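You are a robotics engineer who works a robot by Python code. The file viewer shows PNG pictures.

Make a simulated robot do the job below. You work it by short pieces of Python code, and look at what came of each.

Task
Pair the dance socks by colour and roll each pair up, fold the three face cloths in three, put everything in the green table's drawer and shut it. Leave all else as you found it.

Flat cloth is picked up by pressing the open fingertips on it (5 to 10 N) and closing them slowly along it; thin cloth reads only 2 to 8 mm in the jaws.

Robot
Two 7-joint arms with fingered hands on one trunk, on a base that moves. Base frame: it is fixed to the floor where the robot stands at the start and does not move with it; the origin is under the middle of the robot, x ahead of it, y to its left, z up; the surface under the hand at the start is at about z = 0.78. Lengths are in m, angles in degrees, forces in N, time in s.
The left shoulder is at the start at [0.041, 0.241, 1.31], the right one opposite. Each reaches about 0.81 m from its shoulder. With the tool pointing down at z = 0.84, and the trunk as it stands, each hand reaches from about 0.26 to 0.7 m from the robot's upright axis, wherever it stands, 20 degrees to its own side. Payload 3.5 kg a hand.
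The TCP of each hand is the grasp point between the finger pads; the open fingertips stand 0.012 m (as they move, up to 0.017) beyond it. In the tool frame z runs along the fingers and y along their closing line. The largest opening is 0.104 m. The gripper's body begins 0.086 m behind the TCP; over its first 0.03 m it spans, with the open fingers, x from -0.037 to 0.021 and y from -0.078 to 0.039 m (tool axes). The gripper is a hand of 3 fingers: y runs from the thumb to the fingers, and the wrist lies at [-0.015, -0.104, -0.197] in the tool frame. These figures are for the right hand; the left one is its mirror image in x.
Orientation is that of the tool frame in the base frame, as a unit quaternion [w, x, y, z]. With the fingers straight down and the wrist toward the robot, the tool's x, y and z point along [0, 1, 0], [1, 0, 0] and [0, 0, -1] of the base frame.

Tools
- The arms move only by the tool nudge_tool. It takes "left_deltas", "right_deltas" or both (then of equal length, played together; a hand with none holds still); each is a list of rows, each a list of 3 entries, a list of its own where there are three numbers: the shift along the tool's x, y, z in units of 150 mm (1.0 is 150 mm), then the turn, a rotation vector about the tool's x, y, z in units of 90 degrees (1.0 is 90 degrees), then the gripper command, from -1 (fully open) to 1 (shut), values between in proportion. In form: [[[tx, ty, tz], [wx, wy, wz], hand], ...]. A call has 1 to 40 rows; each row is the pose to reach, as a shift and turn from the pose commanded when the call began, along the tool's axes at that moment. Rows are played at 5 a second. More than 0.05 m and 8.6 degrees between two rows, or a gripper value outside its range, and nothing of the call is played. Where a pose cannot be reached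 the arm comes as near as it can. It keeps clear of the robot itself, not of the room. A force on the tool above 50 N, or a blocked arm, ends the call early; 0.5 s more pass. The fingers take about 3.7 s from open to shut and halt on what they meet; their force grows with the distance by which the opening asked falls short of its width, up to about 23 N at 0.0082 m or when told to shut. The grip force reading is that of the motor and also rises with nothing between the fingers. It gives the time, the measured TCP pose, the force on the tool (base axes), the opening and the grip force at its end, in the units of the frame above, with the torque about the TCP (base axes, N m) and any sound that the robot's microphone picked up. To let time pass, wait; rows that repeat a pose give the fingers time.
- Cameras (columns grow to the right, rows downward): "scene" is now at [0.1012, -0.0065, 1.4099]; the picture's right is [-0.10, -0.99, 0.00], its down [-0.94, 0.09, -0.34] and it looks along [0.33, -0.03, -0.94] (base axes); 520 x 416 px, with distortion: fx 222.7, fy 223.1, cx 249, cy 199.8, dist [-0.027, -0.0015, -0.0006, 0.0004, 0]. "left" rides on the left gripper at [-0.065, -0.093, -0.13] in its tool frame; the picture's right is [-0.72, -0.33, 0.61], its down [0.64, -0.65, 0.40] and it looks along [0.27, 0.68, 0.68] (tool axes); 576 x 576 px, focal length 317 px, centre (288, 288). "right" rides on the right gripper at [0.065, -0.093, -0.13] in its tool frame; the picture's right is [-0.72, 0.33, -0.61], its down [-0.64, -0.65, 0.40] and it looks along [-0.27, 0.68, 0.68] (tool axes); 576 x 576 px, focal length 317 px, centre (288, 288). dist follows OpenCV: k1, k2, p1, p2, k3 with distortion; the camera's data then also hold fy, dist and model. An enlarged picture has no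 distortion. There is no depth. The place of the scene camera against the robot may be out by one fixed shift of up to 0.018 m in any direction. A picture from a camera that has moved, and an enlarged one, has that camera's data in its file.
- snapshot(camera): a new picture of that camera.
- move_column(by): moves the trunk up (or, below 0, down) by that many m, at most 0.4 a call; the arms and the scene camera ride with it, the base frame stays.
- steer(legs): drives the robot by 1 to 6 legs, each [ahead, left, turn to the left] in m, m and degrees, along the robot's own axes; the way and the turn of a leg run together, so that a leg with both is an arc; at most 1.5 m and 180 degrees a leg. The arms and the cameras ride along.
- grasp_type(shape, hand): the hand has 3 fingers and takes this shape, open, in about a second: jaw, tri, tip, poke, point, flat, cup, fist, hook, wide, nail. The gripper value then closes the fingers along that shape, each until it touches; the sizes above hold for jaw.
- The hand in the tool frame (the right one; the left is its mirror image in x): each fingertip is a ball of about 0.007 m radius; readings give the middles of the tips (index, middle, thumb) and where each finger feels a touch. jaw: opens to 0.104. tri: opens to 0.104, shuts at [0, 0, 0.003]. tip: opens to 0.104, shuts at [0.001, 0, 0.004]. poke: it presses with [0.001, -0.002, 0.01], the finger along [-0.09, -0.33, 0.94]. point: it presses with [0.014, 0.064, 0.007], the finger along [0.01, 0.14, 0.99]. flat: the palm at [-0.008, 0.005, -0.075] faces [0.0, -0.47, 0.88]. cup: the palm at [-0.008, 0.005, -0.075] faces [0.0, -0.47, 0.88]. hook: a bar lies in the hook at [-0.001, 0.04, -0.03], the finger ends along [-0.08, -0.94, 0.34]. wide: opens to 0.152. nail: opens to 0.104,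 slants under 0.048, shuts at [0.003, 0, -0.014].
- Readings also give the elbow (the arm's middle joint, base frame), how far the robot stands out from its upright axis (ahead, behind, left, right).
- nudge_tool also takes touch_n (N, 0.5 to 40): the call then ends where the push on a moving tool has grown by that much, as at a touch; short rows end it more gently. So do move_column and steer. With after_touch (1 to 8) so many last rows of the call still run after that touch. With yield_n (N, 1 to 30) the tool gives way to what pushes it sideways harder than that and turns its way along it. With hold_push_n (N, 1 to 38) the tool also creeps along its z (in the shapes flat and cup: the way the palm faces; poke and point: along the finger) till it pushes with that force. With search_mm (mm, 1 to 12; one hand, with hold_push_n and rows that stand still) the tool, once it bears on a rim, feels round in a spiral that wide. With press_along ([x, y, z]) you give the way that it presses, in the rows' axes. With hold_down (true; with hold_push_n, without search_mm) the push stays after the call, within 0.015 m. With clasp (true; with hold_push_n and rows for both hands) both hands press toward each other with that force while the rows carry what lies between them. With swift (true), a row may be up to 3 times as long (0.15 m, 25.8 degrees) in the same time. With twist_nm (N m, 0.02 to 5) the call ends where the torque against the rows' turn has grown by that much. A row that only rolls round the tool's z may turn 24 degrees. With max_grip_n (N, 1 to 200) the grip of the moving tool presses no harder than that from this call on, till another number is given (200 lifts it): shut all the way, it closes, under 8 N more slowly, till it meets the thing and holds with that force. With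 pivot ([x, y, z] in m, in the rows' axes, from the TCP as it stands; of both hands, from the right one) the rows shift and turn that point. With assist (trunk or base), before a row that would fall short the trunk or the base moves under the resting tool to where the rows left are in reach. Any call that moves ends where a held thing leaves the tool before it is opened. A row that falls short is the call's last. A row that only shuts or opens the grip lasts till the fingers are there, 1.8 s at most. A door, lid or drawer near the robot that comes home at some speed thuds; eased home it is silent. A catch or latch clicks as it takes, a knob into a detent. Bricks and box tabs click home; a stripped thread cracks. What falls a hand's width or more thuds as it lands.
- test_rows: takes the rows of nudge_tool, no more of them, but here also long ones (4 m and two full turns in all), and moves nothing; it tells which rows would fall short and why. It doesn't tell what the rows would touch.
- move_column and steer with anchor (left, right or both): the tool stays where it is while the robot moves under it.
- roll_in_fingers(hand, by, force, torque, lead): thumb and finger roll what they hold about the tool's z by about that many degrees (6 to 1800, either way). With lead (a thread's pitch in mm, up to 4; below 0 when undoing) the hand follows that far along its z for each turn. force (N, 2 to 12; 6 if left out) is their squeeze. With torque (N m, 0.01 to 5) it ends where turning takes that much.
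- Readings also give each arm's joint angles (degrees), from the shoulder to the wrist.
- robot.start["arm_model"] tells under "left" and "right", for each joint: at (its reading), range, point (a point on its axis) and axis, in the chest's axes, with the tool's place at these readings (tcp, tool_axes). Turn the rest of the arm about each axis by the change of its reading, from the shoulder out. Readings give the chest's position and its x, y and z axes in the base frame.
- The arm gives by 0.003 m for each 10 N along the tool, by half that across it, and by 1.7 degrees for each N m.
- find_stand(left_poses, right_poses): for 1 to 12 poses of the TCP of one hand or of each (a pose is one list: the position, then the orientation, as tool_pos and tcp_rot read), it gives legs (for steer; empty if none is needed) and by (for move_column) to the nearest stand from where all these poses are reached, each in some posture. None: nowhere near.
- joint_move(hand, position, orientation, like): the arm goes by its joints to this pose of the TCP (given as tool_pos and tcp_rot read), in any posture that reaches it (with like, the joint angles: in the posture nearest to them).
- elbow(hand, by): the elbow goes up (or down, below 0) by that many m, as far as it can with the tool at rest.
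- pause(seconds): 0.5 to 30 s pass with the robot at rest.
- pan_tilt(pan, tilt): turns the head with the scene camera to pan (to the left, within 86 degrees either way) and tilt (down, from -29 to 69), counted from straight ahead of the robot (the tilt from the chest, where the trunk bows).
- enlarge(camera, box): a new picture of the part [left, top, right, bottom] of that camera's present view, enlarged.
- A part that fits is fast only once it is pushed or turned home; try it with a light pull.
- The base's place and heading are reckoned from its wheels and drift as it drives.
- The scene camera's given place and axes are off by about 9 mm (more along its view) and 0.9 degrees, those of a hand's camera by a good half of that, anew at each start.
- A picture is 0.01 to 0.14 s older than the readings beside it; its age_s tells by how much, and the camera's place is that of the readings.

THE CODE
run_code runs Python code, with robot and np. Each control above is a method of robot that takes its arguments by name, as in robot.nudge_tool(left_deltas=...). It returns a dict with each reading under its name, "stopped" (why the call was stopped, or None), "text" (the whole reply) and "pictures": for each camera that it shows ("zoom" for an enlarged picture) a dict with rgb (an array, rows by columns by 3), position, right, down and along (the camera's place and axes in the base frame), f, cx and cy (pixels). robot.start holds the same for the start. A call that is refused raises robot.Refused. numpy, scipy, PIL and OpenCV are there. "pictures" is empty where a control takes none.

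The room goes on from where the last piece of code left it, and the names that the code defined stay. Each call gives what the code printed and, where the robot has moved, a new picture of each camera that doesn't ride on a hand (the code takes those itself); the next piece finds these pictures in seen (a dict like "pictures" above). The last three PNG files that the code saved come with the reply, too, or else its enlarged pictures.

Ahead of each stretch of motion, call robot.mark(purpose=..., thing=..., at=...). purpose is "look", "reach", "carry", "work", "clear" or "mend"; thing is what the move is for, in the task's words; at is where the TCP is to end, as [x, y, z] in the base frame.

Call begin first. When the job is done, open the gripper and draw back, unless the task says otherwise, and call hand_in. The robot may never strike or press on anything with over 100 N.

Request:
begin()

```text
The code runs in /workdir/runs/start0.
t: 0.0
left_tool_pos: [0.5355, 0.0558, 0.9956]
left_tcp_rot: [-0.001, 0.706, 0.708, -0.001]
left_contact_force: [0.0, 0.0, 0.0]
left_ft_torque: [0.0, 0.0, 0.0]
left_finger_gap: 0.1035
left_grasp_force: 0.1
left_shape: jaw
left_fingertips: [[-0.0067, 0.0588, 0.0025], [0.0106, 0.059, 0.0036], [0.0001, -0.0585, 0.0021]]
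left_joint angles: [49.8, 13.0, -53.2, 93.0, 15.3, -88.4, 52.4]
left_elbow: [0.27, 0.286, 1.116]
right_tool_pos: [0.4731, -0.3296, 0.8365]
right_tcp_rot: [0.0, 0.707, 0.707, 0.0]
right_contact_force: [0.0, 0.0, 0.0]
right_ft_torque: [0.0, 0.0, 0.0]
right_finger_gap: 0.1035
right_grasp_force: 0.1
right_shape: jaw
right_fingertips: [[0.0062, 0.0578, 0.003], [-0.0109, 0.0598, 0.004], [-0.0002, -0.0598, 0.0017]]
right_joint angles: [7.2, 19.0, 0.3, 93.1, 18.5, -60.0, 0.8]
right_elbow: [0.089, -0.339, 1.027]
trunk travel left (down, up): [-0.405, 0.349]
robot x, y, heading: [0.0018, -0.0021, -0.1]
stands out: [0.61, 0.24, 0.36, 0.4]
chest position: [0.0212, -0.0, 1.311]
chest axes: [[0.9983, 0.0, -0.0589], [0.0, 1.0, 0.0], [0.0589, 0.0, 0.9983]]
head pan, tilt: [-5.8, 70.4]
at 0 s; pictures: scene
```

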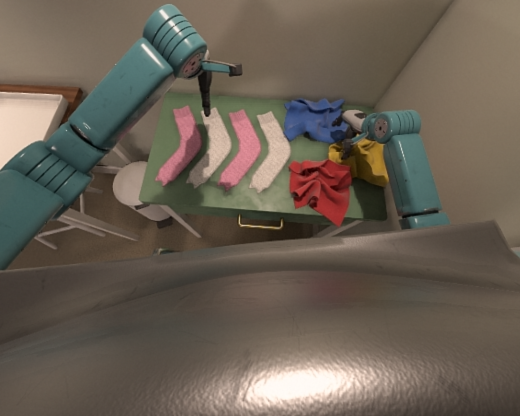

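```python
import json
s=robot.start
print(s.keys())
for k,v in s.items():
    if k not in('pictures','text'): print(k, v)
p=s['pictures']['scene']
print({k:v for k,v in p.items() if k!='rgb'})
z=robot.enlarge(camera='scene',box=[130,70,400,260])
print(z['text'])
print({k:v for k,v in z['pictures']['zoom'].items() if k!='rgb'})
```

```text
dict_keys(['stopped', 'text', 't', 'left_tool_pos', 'left_tcp_rot', 'left_contact_force', 'left_ft_torque', 'left_finger_gap', 'left_grasp_force', 'left_shape', 'left_fingertips', 'left_joint angles', 'left_elbow', 'right_tool_pos', 'right_tcp_rot', 'right_contact_force', 'right_ft_torque', 'right_finger_gap', 'right_grasp_force', 'right_shape', 'right_fingertips', 'right_joint angles', 'right_elbow', 'trunk travel left (down, up)', 'robot x, y, heading', 'stands out', 'chest position', 'chest axes', 'head pan, tilt', 'pictures', 'arm_model'])
stopped None
t 0.0
left_tool_pos [0.5355, 0.0558, 0.9956]
left_tcp_rot [-0.001, 0.706, 0.708, -0.001]
left_contact_force [0.0, 0.0, 0.0]
left_ft_torque [0.0, 0.0, 0.0]
left_finger_gap 0.1035
left_grasp_force 0.1
left_shape jaw
left_fingertips [[-0.0067, 0.0588, 0.0025], [0.0106, 0.059, 0.0036], [0.0001, -0.0585, 0.0021]]
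left_joint angles [49.8, 13.0, -53.2, 93.0, 15.3, -88.4, 52.4]
left_elbow [0.27, 0.286, 1.116]
right_tool_pos [0.4731, -0.3296, 0.8365]
right_tcp_rot [0.0, 0.707, 0.707, 0.0]
right_contact_force [0.0, 0.0, 0.0]
right_ft_torque [0.0, 0.0, 0.0]
right_finger_gap 0.1035
right_grasp_force 0.1
right_shape jaw
right_fingertips [[0.0062, 0.0578, 0.003], [-0.0109, 0.0598, 0.004], [-0.0002, -0.0598, 0.0017]]
right_joint angles [7.2, 19.0, 0.3, 93.1, 18.5, -60.0, 0.8]
right_elbow [0.089, -0.339, 1.027]
trunk travel left (down, up) [-0.405, 0.349]
robot x, y, heading [0.0018, -0.0021, -0.1]
stands out [0.61, 0.24, 0.36, 0.4]
chest position [0.0212, -0.0, 1.311]
chest axes [[0.9983, 0.0, -0.0589], [0.0, 1.0, 0.0], [0.0589, 0.0, 0.9983]]
head pan, tilt [-5.8, 70.4]
arm_model {'left': {'at': [49.76, 12.96, -53.21, 92.99, 15.31, -88.42, 52.38], 'range': [[-66.0, 170.0], [-23.0, 147.0], [-147.0, 147.0], [2.0, 144.0], [-164.0, 164.0], [-115.0, 115.0], [-172.0, 172.0]], 'point': [[0.02, 0.1735, 0.0], [0.02, 0.2405, 0.0], [0.0873, 0.2608, -0.057], [0.2594, 0.2857, -0.1801], [0.3247, 0.2205, -0.1644], [0.4164, 0.0707, -0.0937], [0.452, 0.0708, -0.1356]], 'axis': [[0.0, -1.0, 0.0], [0.646, 0.0, 0.7633], [-0.7439, -0.2242, 0.6296], [-0.4149, -0.5836, -0.698], [-0.4844, 0.7911, -0.3735], [-0.6035, -0.6113, -0.512], [-0.6464, -0.0007, 0.763]], 'slides': [False, False, False, False, False, False, False], 'tcp': [0.532, 0.0558, -0.2846], 'tool_axes': [[-0.0013, 1.0, -0.0001], [0.9984, 0.0013, 0.0571], [0.0571, -0.0001, -0.9984]]}, 'right': {'at': [7.24, 18.97, 0.33, 93.12, 18.54, -59.96, 0.8], 'range': [[-66.0, 170.0], [-23.0, 147.0], [-147.0, 147.0], [2.0, 144.0], [-164.0, 164.0], [-115.0, 115.0], [-172.0, 172.0]], 'point': [[0.02, -0.1735, 0.0], [0.02, -0.2405, 0.0], [0.0308, -0.2699, -0.0849],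 [0.0844, -0.3387, -0.2793], [0.1771, -0.347, -0.29], [0.3633, -0.3446, -0.2562], [0.3989, -0.3446, -0.2981]], 'axis': [[0.0, -1.0, 0.0], [-0.992, 0.0, -0.1261], [0.1192, -0.3251, -0.9381], [-0.0466, -0.9457, 0.3218], [0.9838, 0.0123, 0.1788], [0.0108, -0.9999, 0.0095], [0.6474, -0.0003, -0.7622]], 'slides': [False, False, False, False, False, False, False], 'tcp': [0.4791, -0.3296, -0.447], 'tool_axes': [[-0.0001, 1.0, -0.0005], [0.9983, 0.0002, 0.0583], [0.0583, -0.0005, -0.9983]]}}
{'position': array([ 0.1012, -0.0065,  1.4099]), 'right': array([-0.1005, -0.9949,  0.    ]), 'down': array([-0.9372,  0.0946, -0.3358]), 'along': array([ 0.3341, -0.0337, -0.9419]), 'f': 222.7, 'cx': 249.0, 'cy': 199.8, 'fy': 223.1, 'dist': array([-0.027 , -0.0015, -0.0006,  0.0004,  0.    ]), 'model': 'radial', 'age_s': 0.015}
1.89 times; it has an f, cx and cy of its own
{'position': array([ 0.1012, -0.0065,  1.4099]), 'right': array([-0.1005, -0.9949,  0.    ]), 'down': array([-0.9372,  0.0946, -0.3358]), 'along': array([ 0.3341, -0.0337, -0.9419]), 'f': 420.3, 'cx': 228.6, 'cy': 275.9, 'age_s': 0.015}
at 0 s; pictures: 002_zoom.png
```

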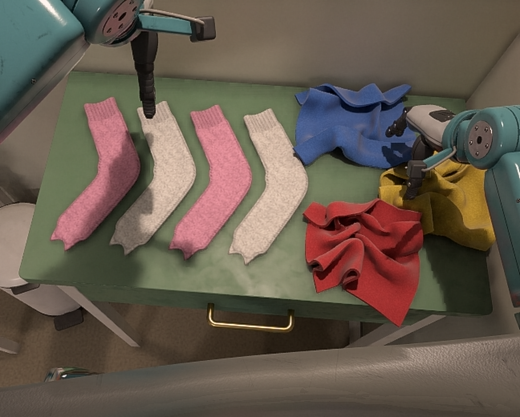

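```python
from PIL import Image
import cv2
def save(p,name,scale=1):
    im=Image.fromarray(np.asarray(p['rgb']).astype(np.uint8))
    if scale!=1: im=im.resize((int(im.width*scale),int(im.height*scale)),Image.LANCZOS)
    im.save(name)
L0=robot.snapshot(camera='left')['pictures']['left']
R0=robot.snapshot(camera='right')['pictures']['right']
Z0=z['pictures']['zoom']
Z1=robot.enlarge(camera='scene',box=[270,85,400,235])['pictures']['zoom']
save(L0,'l.png',1.5);save(R0,'r.png',1.5);save(Z1,'z.png',2)
print({k:v for k,v in L0.items() if k!='rgb'})
print({k:v for k,v in R0.items() if k!='rgb'})
print({k:v for k,v in Z1.items() if k!='rgb'}, Z1['rgb'].shape)
```

```text
{'position': array([ 0.4422, -0.009 ,  1.1262]), 'right': array([-0.3262, -0.7203, -0.6122]), 'down': array([-0.6557,  0.6389, -0.4024]), 'along': array([ 0.6809,  0.2701, -0.6807]), 'f': 317.1, 'cx': 288.0, 'cy': 288.0, 'age_s': 0.026}
{'position': array([ 0.3792, -0.2643,  0.9662]), 'right': array([ 0.3283, -0.7182,  0.6136]), 'down': array([-0.6525, -0.642 , -0.4024]), 'along': array([ 0.683 , -0.2683, -0.6794]), 'f': 317.1, 'cx': 288.0, 'cy': 288.0, 'age_s': 0.039}
{'position': array([ 0.1012, -0.0065,  1.4099]), 'right': array([-0.1005, -0.9949,  0.    ]), 'down': array([-0.9372,  0.0946, -0.3358]), 'along': array([ 0.3341, -0.0337, -0.9419]), 'f': 609.5, 'cx': 20.5, 'cy': 319.6, 'age_s': 0.015} (417, 520, 3)
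at 0 s; pictures: l.png, r.png, z.png
```

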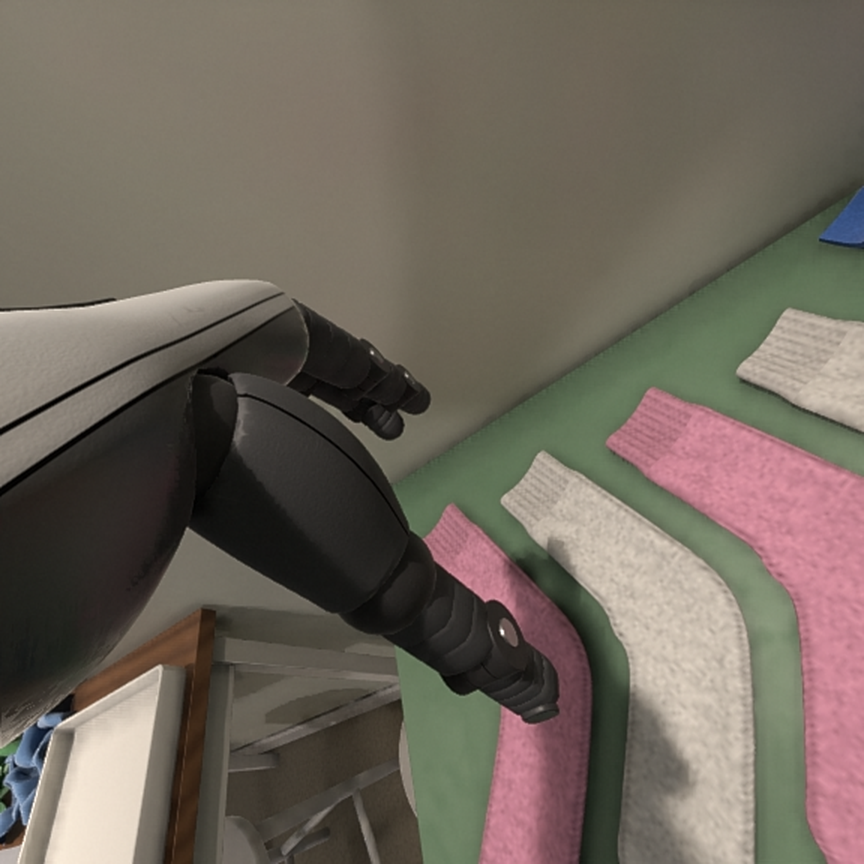

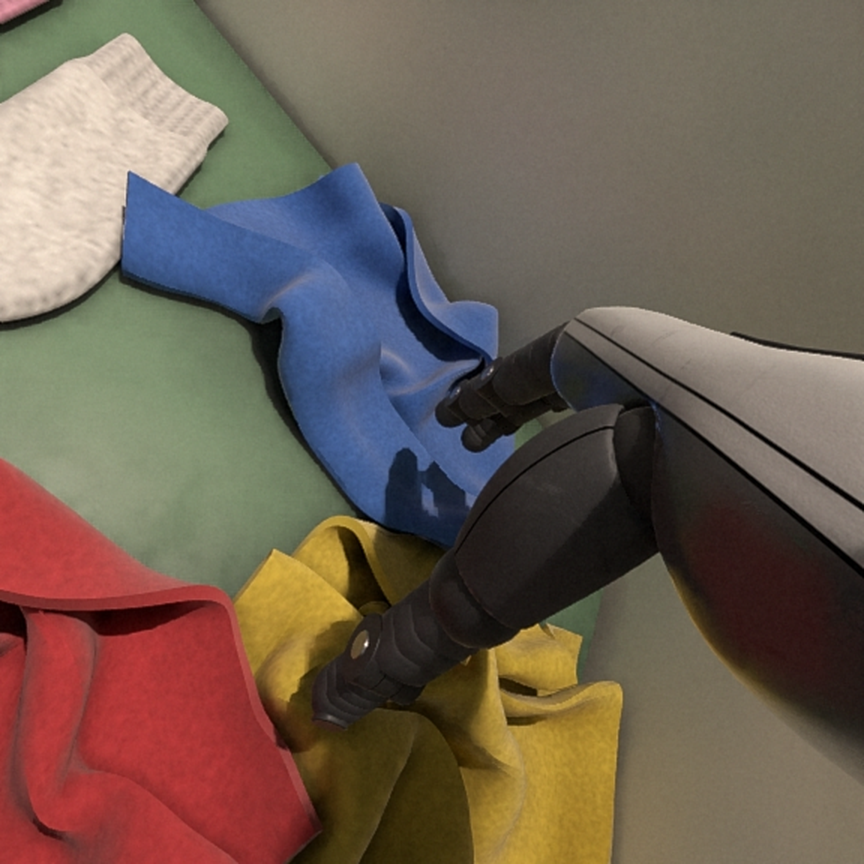

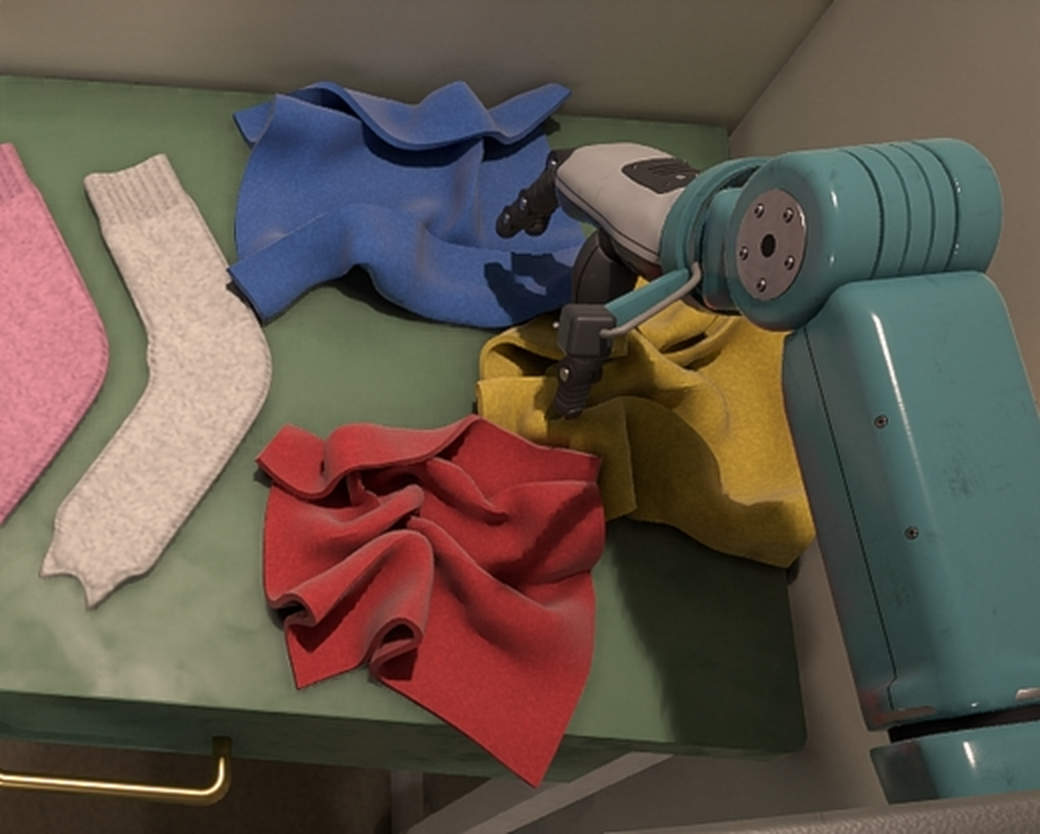

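```python
from scipy.spatial.transform import Rotation as Rot
def ray(p,u,v):
    f=p['f'];fy=p.get('fy',f)
    x=(u-p['cx'])/f;y=(v-p['cy'])/fy
    if 'dist' in p and p['dist'] is not None:
        K=np.array([[f,0,p['cx']],[0,fy,p['cy']],[0,0,1.]])
        q=cv2.undistortPoints(np.array([[[u,v]]],float),K,np.array(p['dist'],float))[0,0]
        x,y=q
    d=x*np.array(p['right'])+y*np.array(p['down'])+np.array(p['along'])
    return np.array(p['position'],float),d/np.linalg.norm(d)
def hit(p,u,v,z=0.78):
    o,d=ray(p,u,v);t=(z-o[2])/d[2];return o+t*d
def proj(p,P):
    P=np.atleast_2d(np.array(P,float))-np.array(p['position'])
    X=P@np.array(p['right']);Y=P@np.array(p['down']);Zc=P@np.array(p['along'])
    x=X/Zc;y=Y/Zc
    f=p['f'];fy=p.get('fy',f)
    if 'dist' in p and p['dist'] is not None:
        k1,k2,p1,p2,k3=p['dist'];r2=x*x+y*y
        rad=1+k1*r2+k2*r2*r2+k3*r2**3
        x,y=x*rad+2*p1*x*y+p2*(r2+2*x*x),y*rad+p1*(r2+2*y*y)+2*p2*x*y
    out=np.stack([x*f+p['cx'],y*fy+p['cy']],1)
    out[Zc<=0]=-1e5
    return out
def tri(obs):
    A=np.zeros((3,3));b=np.zeros(3)
    rs=[ray(p,u,v) for p,u,v in obs]
    for o,d in rs:
        M=np.eye(3)-np.outer(d,d);A+=M;b+=M@o
    P=np.linalg.solve(A,b)
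    return P,[float(np.linalg.norm(np.cross(P-o,d))) for o,d in rs]
def ortho(p,x0,x1,y0,y1,z=0.78,res=0.001,grid=0.05):
    # image: up = +x, left = +y
    xs=np.arange(x1,x0,-res);ys=np.arange(y1,y0,-res)
    X,Y=np.meshgrid(xs,ys,indexing='ij')
    uv=proj(p,np.stack([X.ravel(),Y.ravel(),np.full(X.size,z)],1)).astype(np.float32)
    im=cv2.remap(np.asarray(p['rgb']).astype(np.uint8),uv[:,0].reshape(X.shape),uv[:,1].reshape(X.shape),cv2.INTER_CUBIC)
    im=np.ascontiguousarray(im)
    if grid:
        ov=im.copy()
        for gx in np.arange(np.ceil(x0/grid-1e-6)*grid,x1+1e-6,grid):
            r=int(round((x1-gx)/res));cv2.line(ov,(0,r),(im.shape[1],r),(255,255,255),1)
        for gy in np.arange(np.ceil(y0/grid-1e-6)*grid,y1+1e-6,grid):
            c=int(round((y1-gy)/res));cv2.line(ov,(c,0),(c,im.shape[0]),(255,255,255),1)
        im=cv2.addWeighted(ov,0.3,im,0.7,0)
        for gx in np.arange(np.ceil(x0/grid-1e-6)*grid,x1+1e-6,grid):
            r=int(round((x1-gx)/res));cv2.putText(im,'%.2f'%gx,(2,r-2),cv2.FONT_HERSHEY_SIMPLEX,0.4,(255,255,0),1,cv2.LINE_AA)
        for gy in np.arange(np.ceil(y0/grid-1e-6)*grid,y1+1e-6,grid):
            c=int(round((y1-gy)/res));cv2.putText(im,'%.2f'%gy,(c+2,12),cv2.FONT_HERSHEY_SIMPLEX,0.4,(0,255,255),1,cv2.LINE_AA)
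    return im
def sv(im,name): Image.fromarray(im).save(name)
sv(ortho(Z0,0.15,0.80,-0.6,0.45),'o.png')
for n,(u,v) in dict(FL=(66,71),NL=(20,280),NR=(492,315),FR=(466,100)).items(): print(n,hit(Z0,u,v).round(3))
# triangulate cuffs
for name,obs in dict(
 a=[(Z0,219,103),(L0,652/1.5,388/1.5)],
 b=[(Z0,189,113),(L0,607/1.5,443/1.5)],
 c=[(Z1,164/2,153/2),(R0,228/1.5,121/1.5)],
 d=[(Z1,84/2,178/2),(R0,127/1.5,34/1.5)],
 e=[(Z1,84/2,178/2),(L0,737/1.5,372/1.5)],
 f=[(Z1,228/2,269/2),(R0,128/1.5,172/1.5)],
 ).items(): print(name,tri(obs))
```

```text
FL [0.773 0.24  0.78 ]
NL [0.351 0.301 0.78 ]
NR [ 0.22  -0.426  0.78 ]
FR [ 0.627 -0.506  0.78 ]
a (array([ 0.64296922, -0.04729374,  0.80877498]), [0.003684148501597809, 0.0036841485015977875])
b (array([0.6456095 , 0.00495363, 0.78481383]), [0.006545658531348607, 0.006545658531348604])
c (array([ 0.64276537, -0.13971181,  0.78199324]), [0.000580187228507544, 0.0005801872285076433])
d (array([ 0.62607311, -0.08680983,  0.78683899]), [0.0008105668741246841, 0.0008105668741245609])
e (array([ 0.61138531, -0.0886013 ,  0.80796908]), [0.005527738451133856, 0.005527738451133845])
f (array([ 0.53628565, -0.16157498,  0.80462101]), [0.0002688402770655717, 0.00026884027706570703])
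at 0 s; pictures: o.png
```

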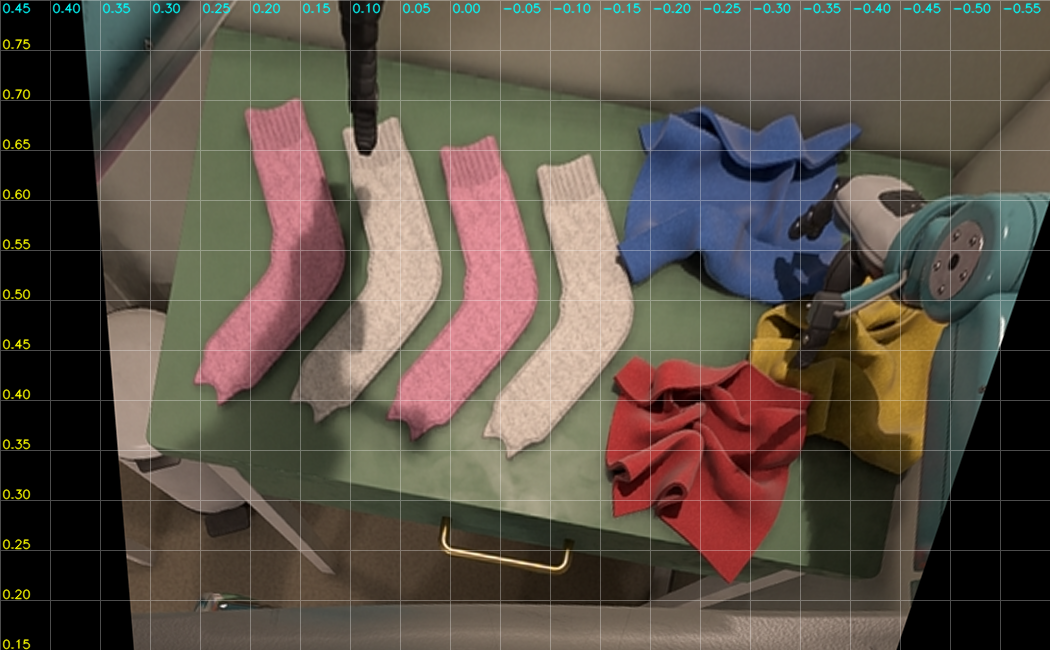

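```python
A=robot.enlarge(camera='scene',box=[150,100,300,200])['pictures']['zoom']
B=robot.enlarge(camera='right',box=[0,0,200,240])['pictures']['zoom']
C=robot.enlarge(camera='scene',box=[200,160,300,240])['pictures']['zoom']
save(A,'a.png',2);save(B,'b.png',1.5);save(C,'c.png',2)
```

```text
at 0 s; pictures: a.png, b.png, c.png
```

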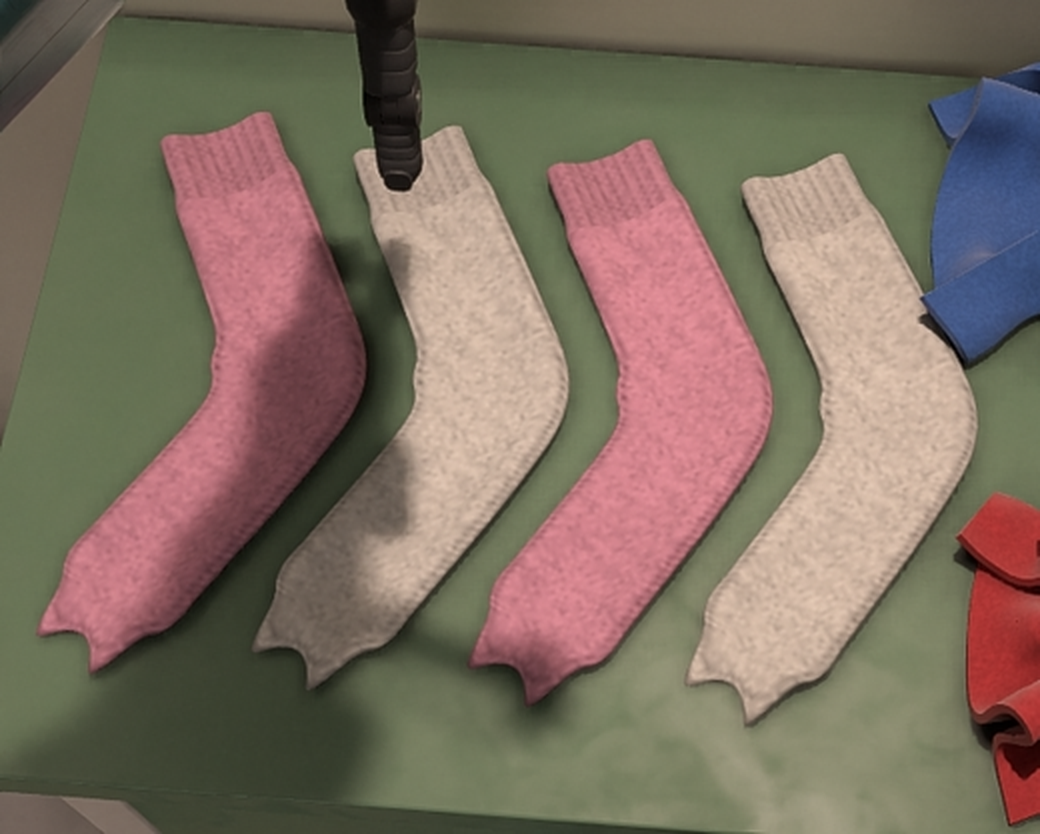

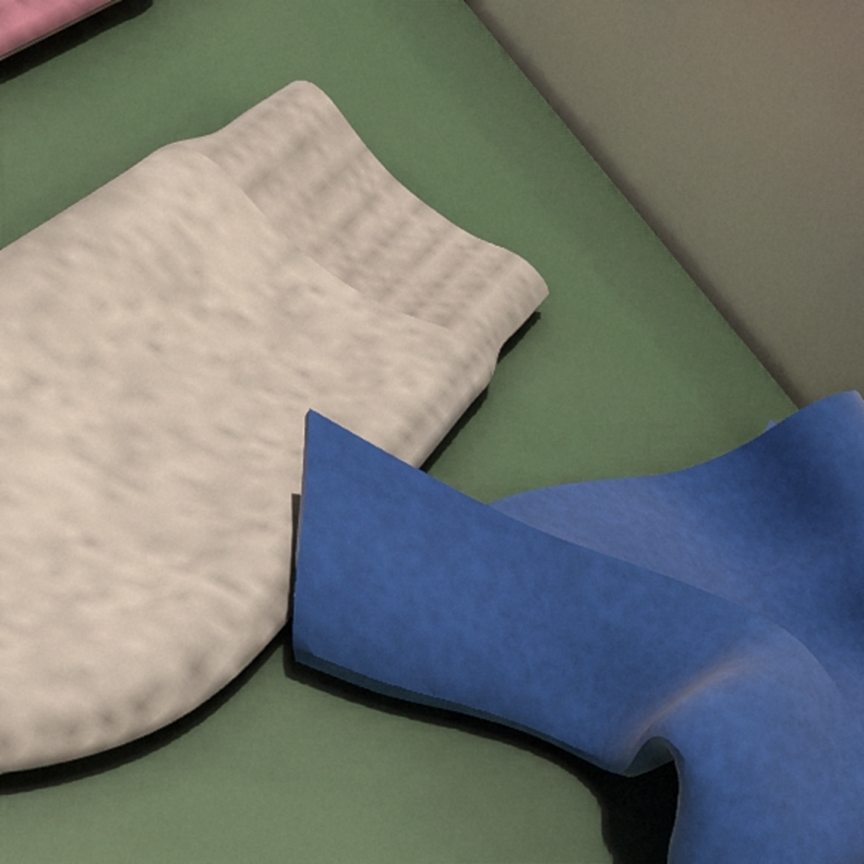

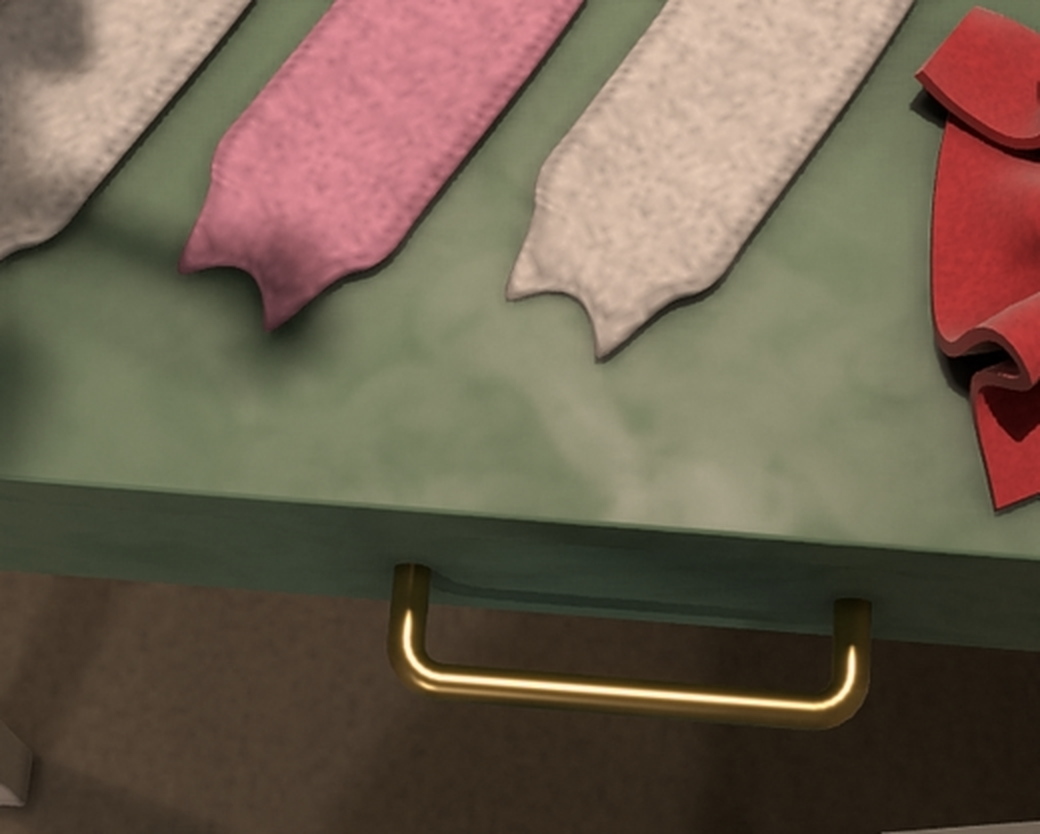

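```python
A=robot.enlarge(camera='scene',box=[320,0,520,260])['pictures']['zoom']
B=robot.enlarge(camera='scene',box=[340,190,420,250])['pictures']['zoom']
C=robot.enlarge(camera='scene',box=[0,60,240,280])['pictures']['zoom']
def gam(p,g=0.6):
    q=dict(p);q['rgb']=(255*(np.asarray(p['rgb'])/255.)**g).astype(np.uint8);return q
save(gam(A),'a.png',2);save(gam(B),'b.png',2);save(gam(C),'c.png',2)
```

```text
at 0 s; pictures: a.png, b.png, c.png
```

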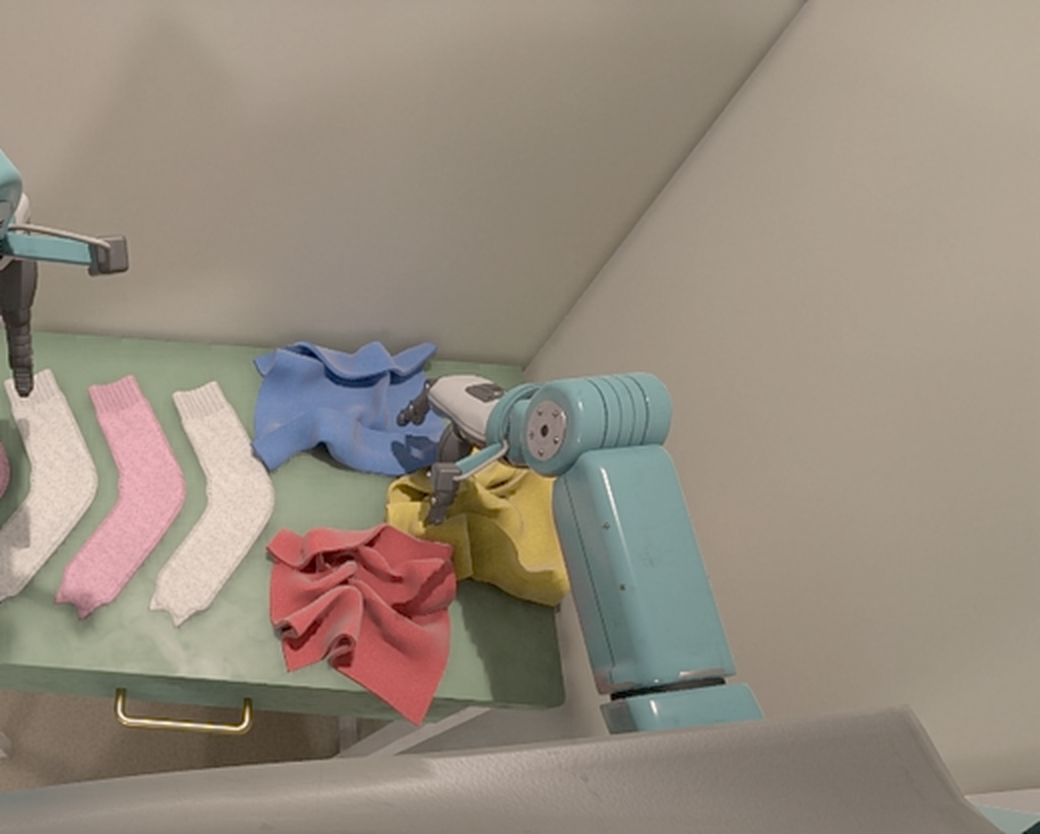

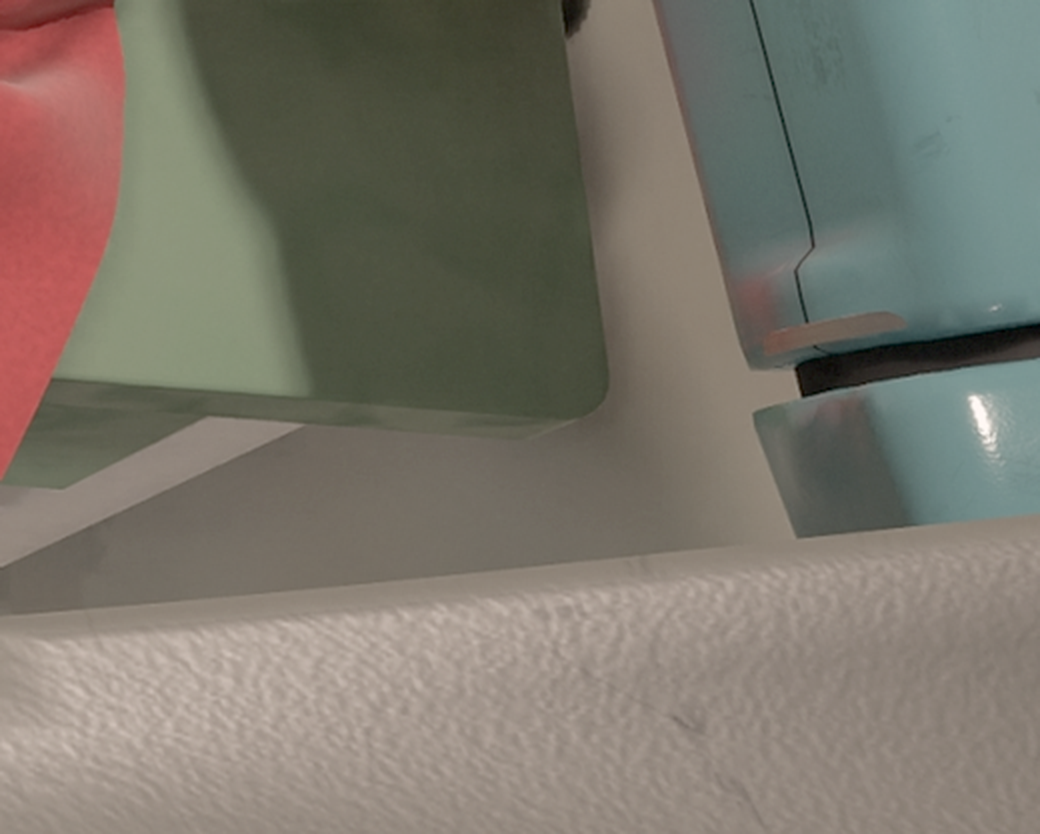

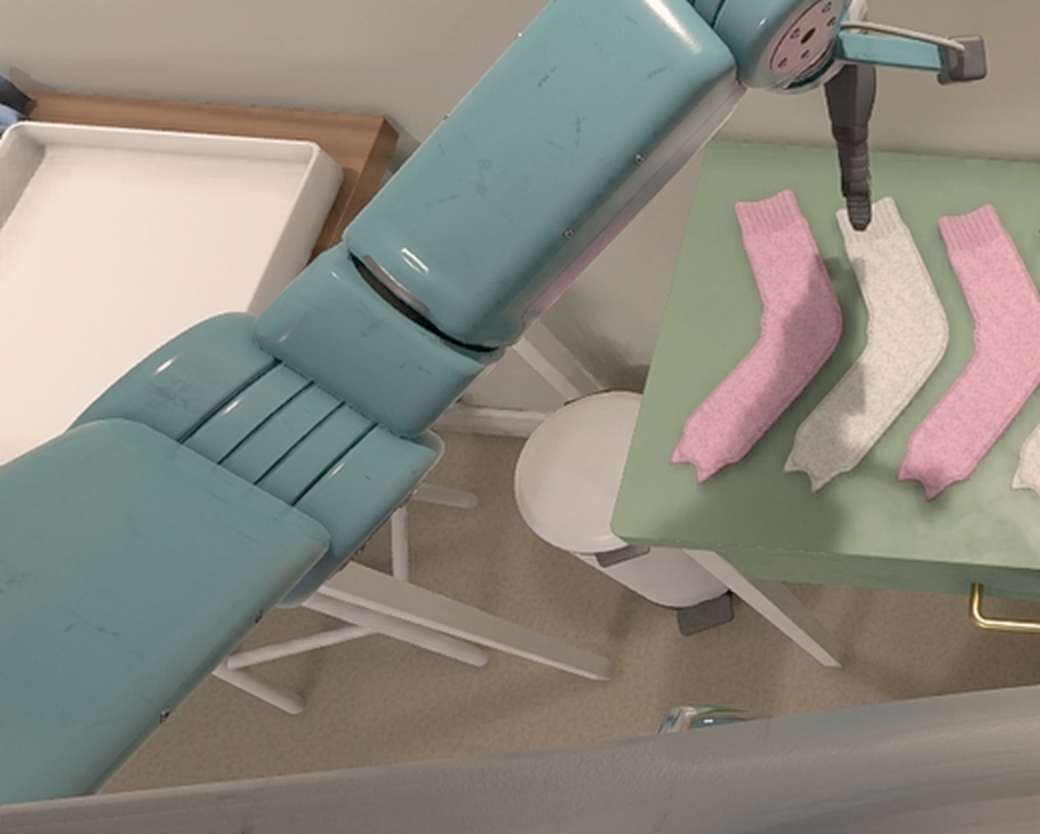

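```python
th=np.radians(-10.3)
ea=np.array([np.cos(th),np.sin(th),0]);eb=np.array([-np.sin(th),np.cos(th),0]);ez=np.array([0,0,1.])
O=np.array([0.2855,-0.0625,0])
def T(P): 
    d=np.array(P)-O;return np.array([d@ea,d@eb,P[2]])
def W(a,b,z): return O+a*ea+b*eb+z*ez
for n,p,uv in [('wheel',C,(700,715)),('leg wood',C,(605,675)),('leg green L',C,(835,663)),('pedal',C,(705,620)),('stool',C,(480,660)),('wall floor R',A,(372,718)),('wall floor R2',A,(375,745)),('leg R',A,(335,755))]:
    P=hit(p,uv[0]/2,uv[1]/2,0.0);print(n,P.round(3),T(P).round(3))
for n,(u,v) in dict(FL=(66,71),NL=(20,280),NR=(492,315),FR=(466,100)).items(): print(n,T(hit(Z0,u,v)).round(3))
print('robot',T([0,0,0]))
# wall corner vertical line
for uv in [(525,368),(660,190),(805,2)]:
    o,d=ray(A,uv[0]/2,uv[1]/2);print(T(o+d*0.9).round(3), T(o).round(3), (d@eb)/(d@ea))
print('wood table corner',T(hit(C,385/2,118/2,0.78)),T(hit(C,385/2,118/2,0.9)))
AM=robot.start['arm_model']
def fk(side,q,chest=None):
    m=AM[side];R=np.eye(3);t=np.zeros(3);pts=[]
    for i in range(7):
        ax=np.array(m['axis'][i]);ax=ax/np.linalg.norm(ax);pt=np.array(m['point'][i])
        pts.append(R@pt+t)
        Ri=Rot.from_rotvec(ax*np.radians(q[i]-m['at'][i])).as_matrix()
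        t=R@(pt-Ri@pt)+t;R=R@Ri
    p=R@np.array(m['tcp'])+t;Rt=R@np.array(m['tool_axes']).T
    if chest is None: chest=(np.array(last['chest position']),np.array(last['chest axes']).T)
    c,Rc=chest
    return c+Rc@p,Rc@Rt,[c+Rc@x for x in pts]
last=robot.start
for sd in('left','right'):
    p,R,pts=fk(sd,last[sd+'_joint angles']);print(p.round(4),R.round(3),np.round(pts,3))
```

```text
wheel [0.32 0.51 0.  ] [-0.068  0.57   0.   ]
leg wood [0.406 0.678 0.   ] [-0.014  0.75   0.   ]
leg green L [0.387 0.276 0.   ] [0.039 0.351 0.   ]
pedal [0.488 0.506 0.   ] [0.097 0.596 0.   ]
stool [0.455 0.899 0.   ] [-0.005  0.976  0.   ]
wall floor R [ 0.386 -0.522  0.   ] [ 0.181 -0.434  0.   ]
wall floor R2 [ 0.327 -0.516  0.   ] [ 0.122 -0.439  0.   ]
leg R [ 0.314 -0.426  0.   ] [ 0.093 -0.353  0.   ]
FL [0.425 0.385 0.78 ]
NL [-0.     0.369  0.78 ]
NR [ 0.001 -0.37   0.78 ]
FR [ 0.416 -0.375  0.78 ]
robot [-0.29207432  0.01044478  0.        ]
[ 0.377 -0.351  0.82 ] [-0.191  0.022  1.41 ] -0.6573810985748046
[ 0.46  -0.41   0.964] [-0.191  0.022  1.41 ] -0.6637937992223623
[ 0.506 -0.445  1.085] [-0.191  0.022  1.41 ] -0.6703432746350724
wood table corner [0.42795827 0.7118796  0.78      ] [0.30997741 0.5804806  0.9       ]
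[0.5359 0.0561 0.9959] [[-0.002  1.    -0.001]
 [ 1.     0.002 -0.   ]
 [-0.    -0.001 -1.   ]] [[0.041 0.174 1.31 ]
 [0.041 0.24  1.31 ]
 [0.105 0.261 1.249]
 [0.27  0.286 1.116]
 [0.336 0.221 1.128]
 [0.432 0.071 1.193]
 [0.465 0.071 1.149]]
[ 0.4726 -0.3299  0.836 ] [[-0.     1.    -0.002]
 [ 1.     0.    -0.002]
 [-0.002 -0.002 -1.   ]] [[ 0.041 -0.174  1.31 ]
 [ 0.041 -0.24   1.31 ]
 [ 0.047 -0.27   1.224]
 [ 0.089 -0.339  1.027]
 [ 0.181 -0.347  1.011]
 [ 0.369 -0.345  1.034]
 [ 0.402 -0.345  0.99 ]]
at 0 s; pictures: none, as the robot has not moved
```

```python
def qR(q): return Rot.from_quat([q[1],q[2],q[3],q[0]]).as_matrix()
def Rq(R):
    q=Rot.from_matrix(R).as_quat();return [float(q[3]),float(q[0]),float(q[1]),float(q[2])]
def pose(sd,r=None):
    r=r or last
    return np.array(r[sd+'_tool_pos'],float),qR(r[sd+'_tcp_rot'])
def tips(sd,r=None):
    r=r or last
    p,R=pose(sd,r);return np.array([p+R@np.array(t) for t in r[sd+'_fingertips']])
def mark_pts(p,pts,scale=1,r=4,col=(0,255,0),im=None):
    if im is None:
        im=cv2.resize(np.asarray(p['rgb']).astype(np.uint8),None,fx=scale,fy=scale,interpolation=cv2.INTER_CUBIC)
    for u,v in proj(p,pts): cv2.circle(im,(int(round((u+0.0)*scale)),int(round((v+0.0)*scale))),r,col,1,cv2.LINE_AA)
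    return im
def orthoT(p,a0=-0.08,a1=0.48,b0=-0.42,b1=0.42,z=0.78,res=0.0008,grid=0.05,g=0.8):
    As=np.arange(a1,a0,-res);Bs=np.arange(b1,b0,-res)
    X,Y=np.meshgrid(As,Bs,indexing='ij')
    P=O+X.reshape(-1,1)*ea+Y.reshape(-1,1)*eb+z*ez
    uv=proj(p,P).astype(np.float32)
    src=(255*(np.asarray(p['rgb'])/255.)**g).astype(np.uint8)
    im=np.ascontiguousarray(cv2.remap(src,uv[:,0].reshape(X.shape),uv[:,1].reshape(X.shape),cv2.INTER_CUBIC))
    if grid:
        ov=im.copy()
        ga=np.arange(np.ceil(a0/grid-1e-6)*grid,a1+1e-6,grid);gb=np.arange(np.ceil(b0/grid-1e-6)*grid,b1+1e-6,grid)
        for gx in ga:
            r=int(round((a1-gx)/res));cv2.line(ov,(0,r),(im.shape[1],r),(255,255,255),1)
        for gy in gb:
            c=int(round((b1-gy)/res));cv2.line(ov,(c,0),(c,im.shape[0]),(255,255,255),1)
        im=cv2.addWeighted(ov,0.25,im,0.75,0)
        for gx in ga:
            r=int(round((a1-gx)/res));cv2.putText(im,'%.2f'%gx,(2,r-2),cv2.FONT_HERSHEY_SIMPLEX,0.4,(255,255,0),1,cv2.LINE_AA)
        for gy in gb:
            c=int(round((b1-gy)/res));cv2.putText(im,'%.2f'%gy,(c+2,12),cv2.FONT_HERSHEY_SIMPLEX,0.4,(0,255,255),1,cv2.LINE_AA)
    return im
A=robot.enlarge(camera='scene',box=[150,95,300,215])['pictures']['zoom']
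A0=A
sv(orthoT(A,0,0.45,-0.15,0.40,z=0.785,res=0.0005),'o.png')
B=robot.enlarge(camera='scene',box=[170,50,370,170])['pictures']['zoom']
B0=B
sv(mark_pts(gam(B),np.vstack([tips('left'),tips('right')]),2),'b.png')
im=np.hstack([mark_pts(gam(L0),tips('left'),1.2),mark_pts(gam(R0),tips('right'),1.2)])
sv(im,'c.png')
```

```text
at 0 s; pictures: o.png, b.png, c.png
```

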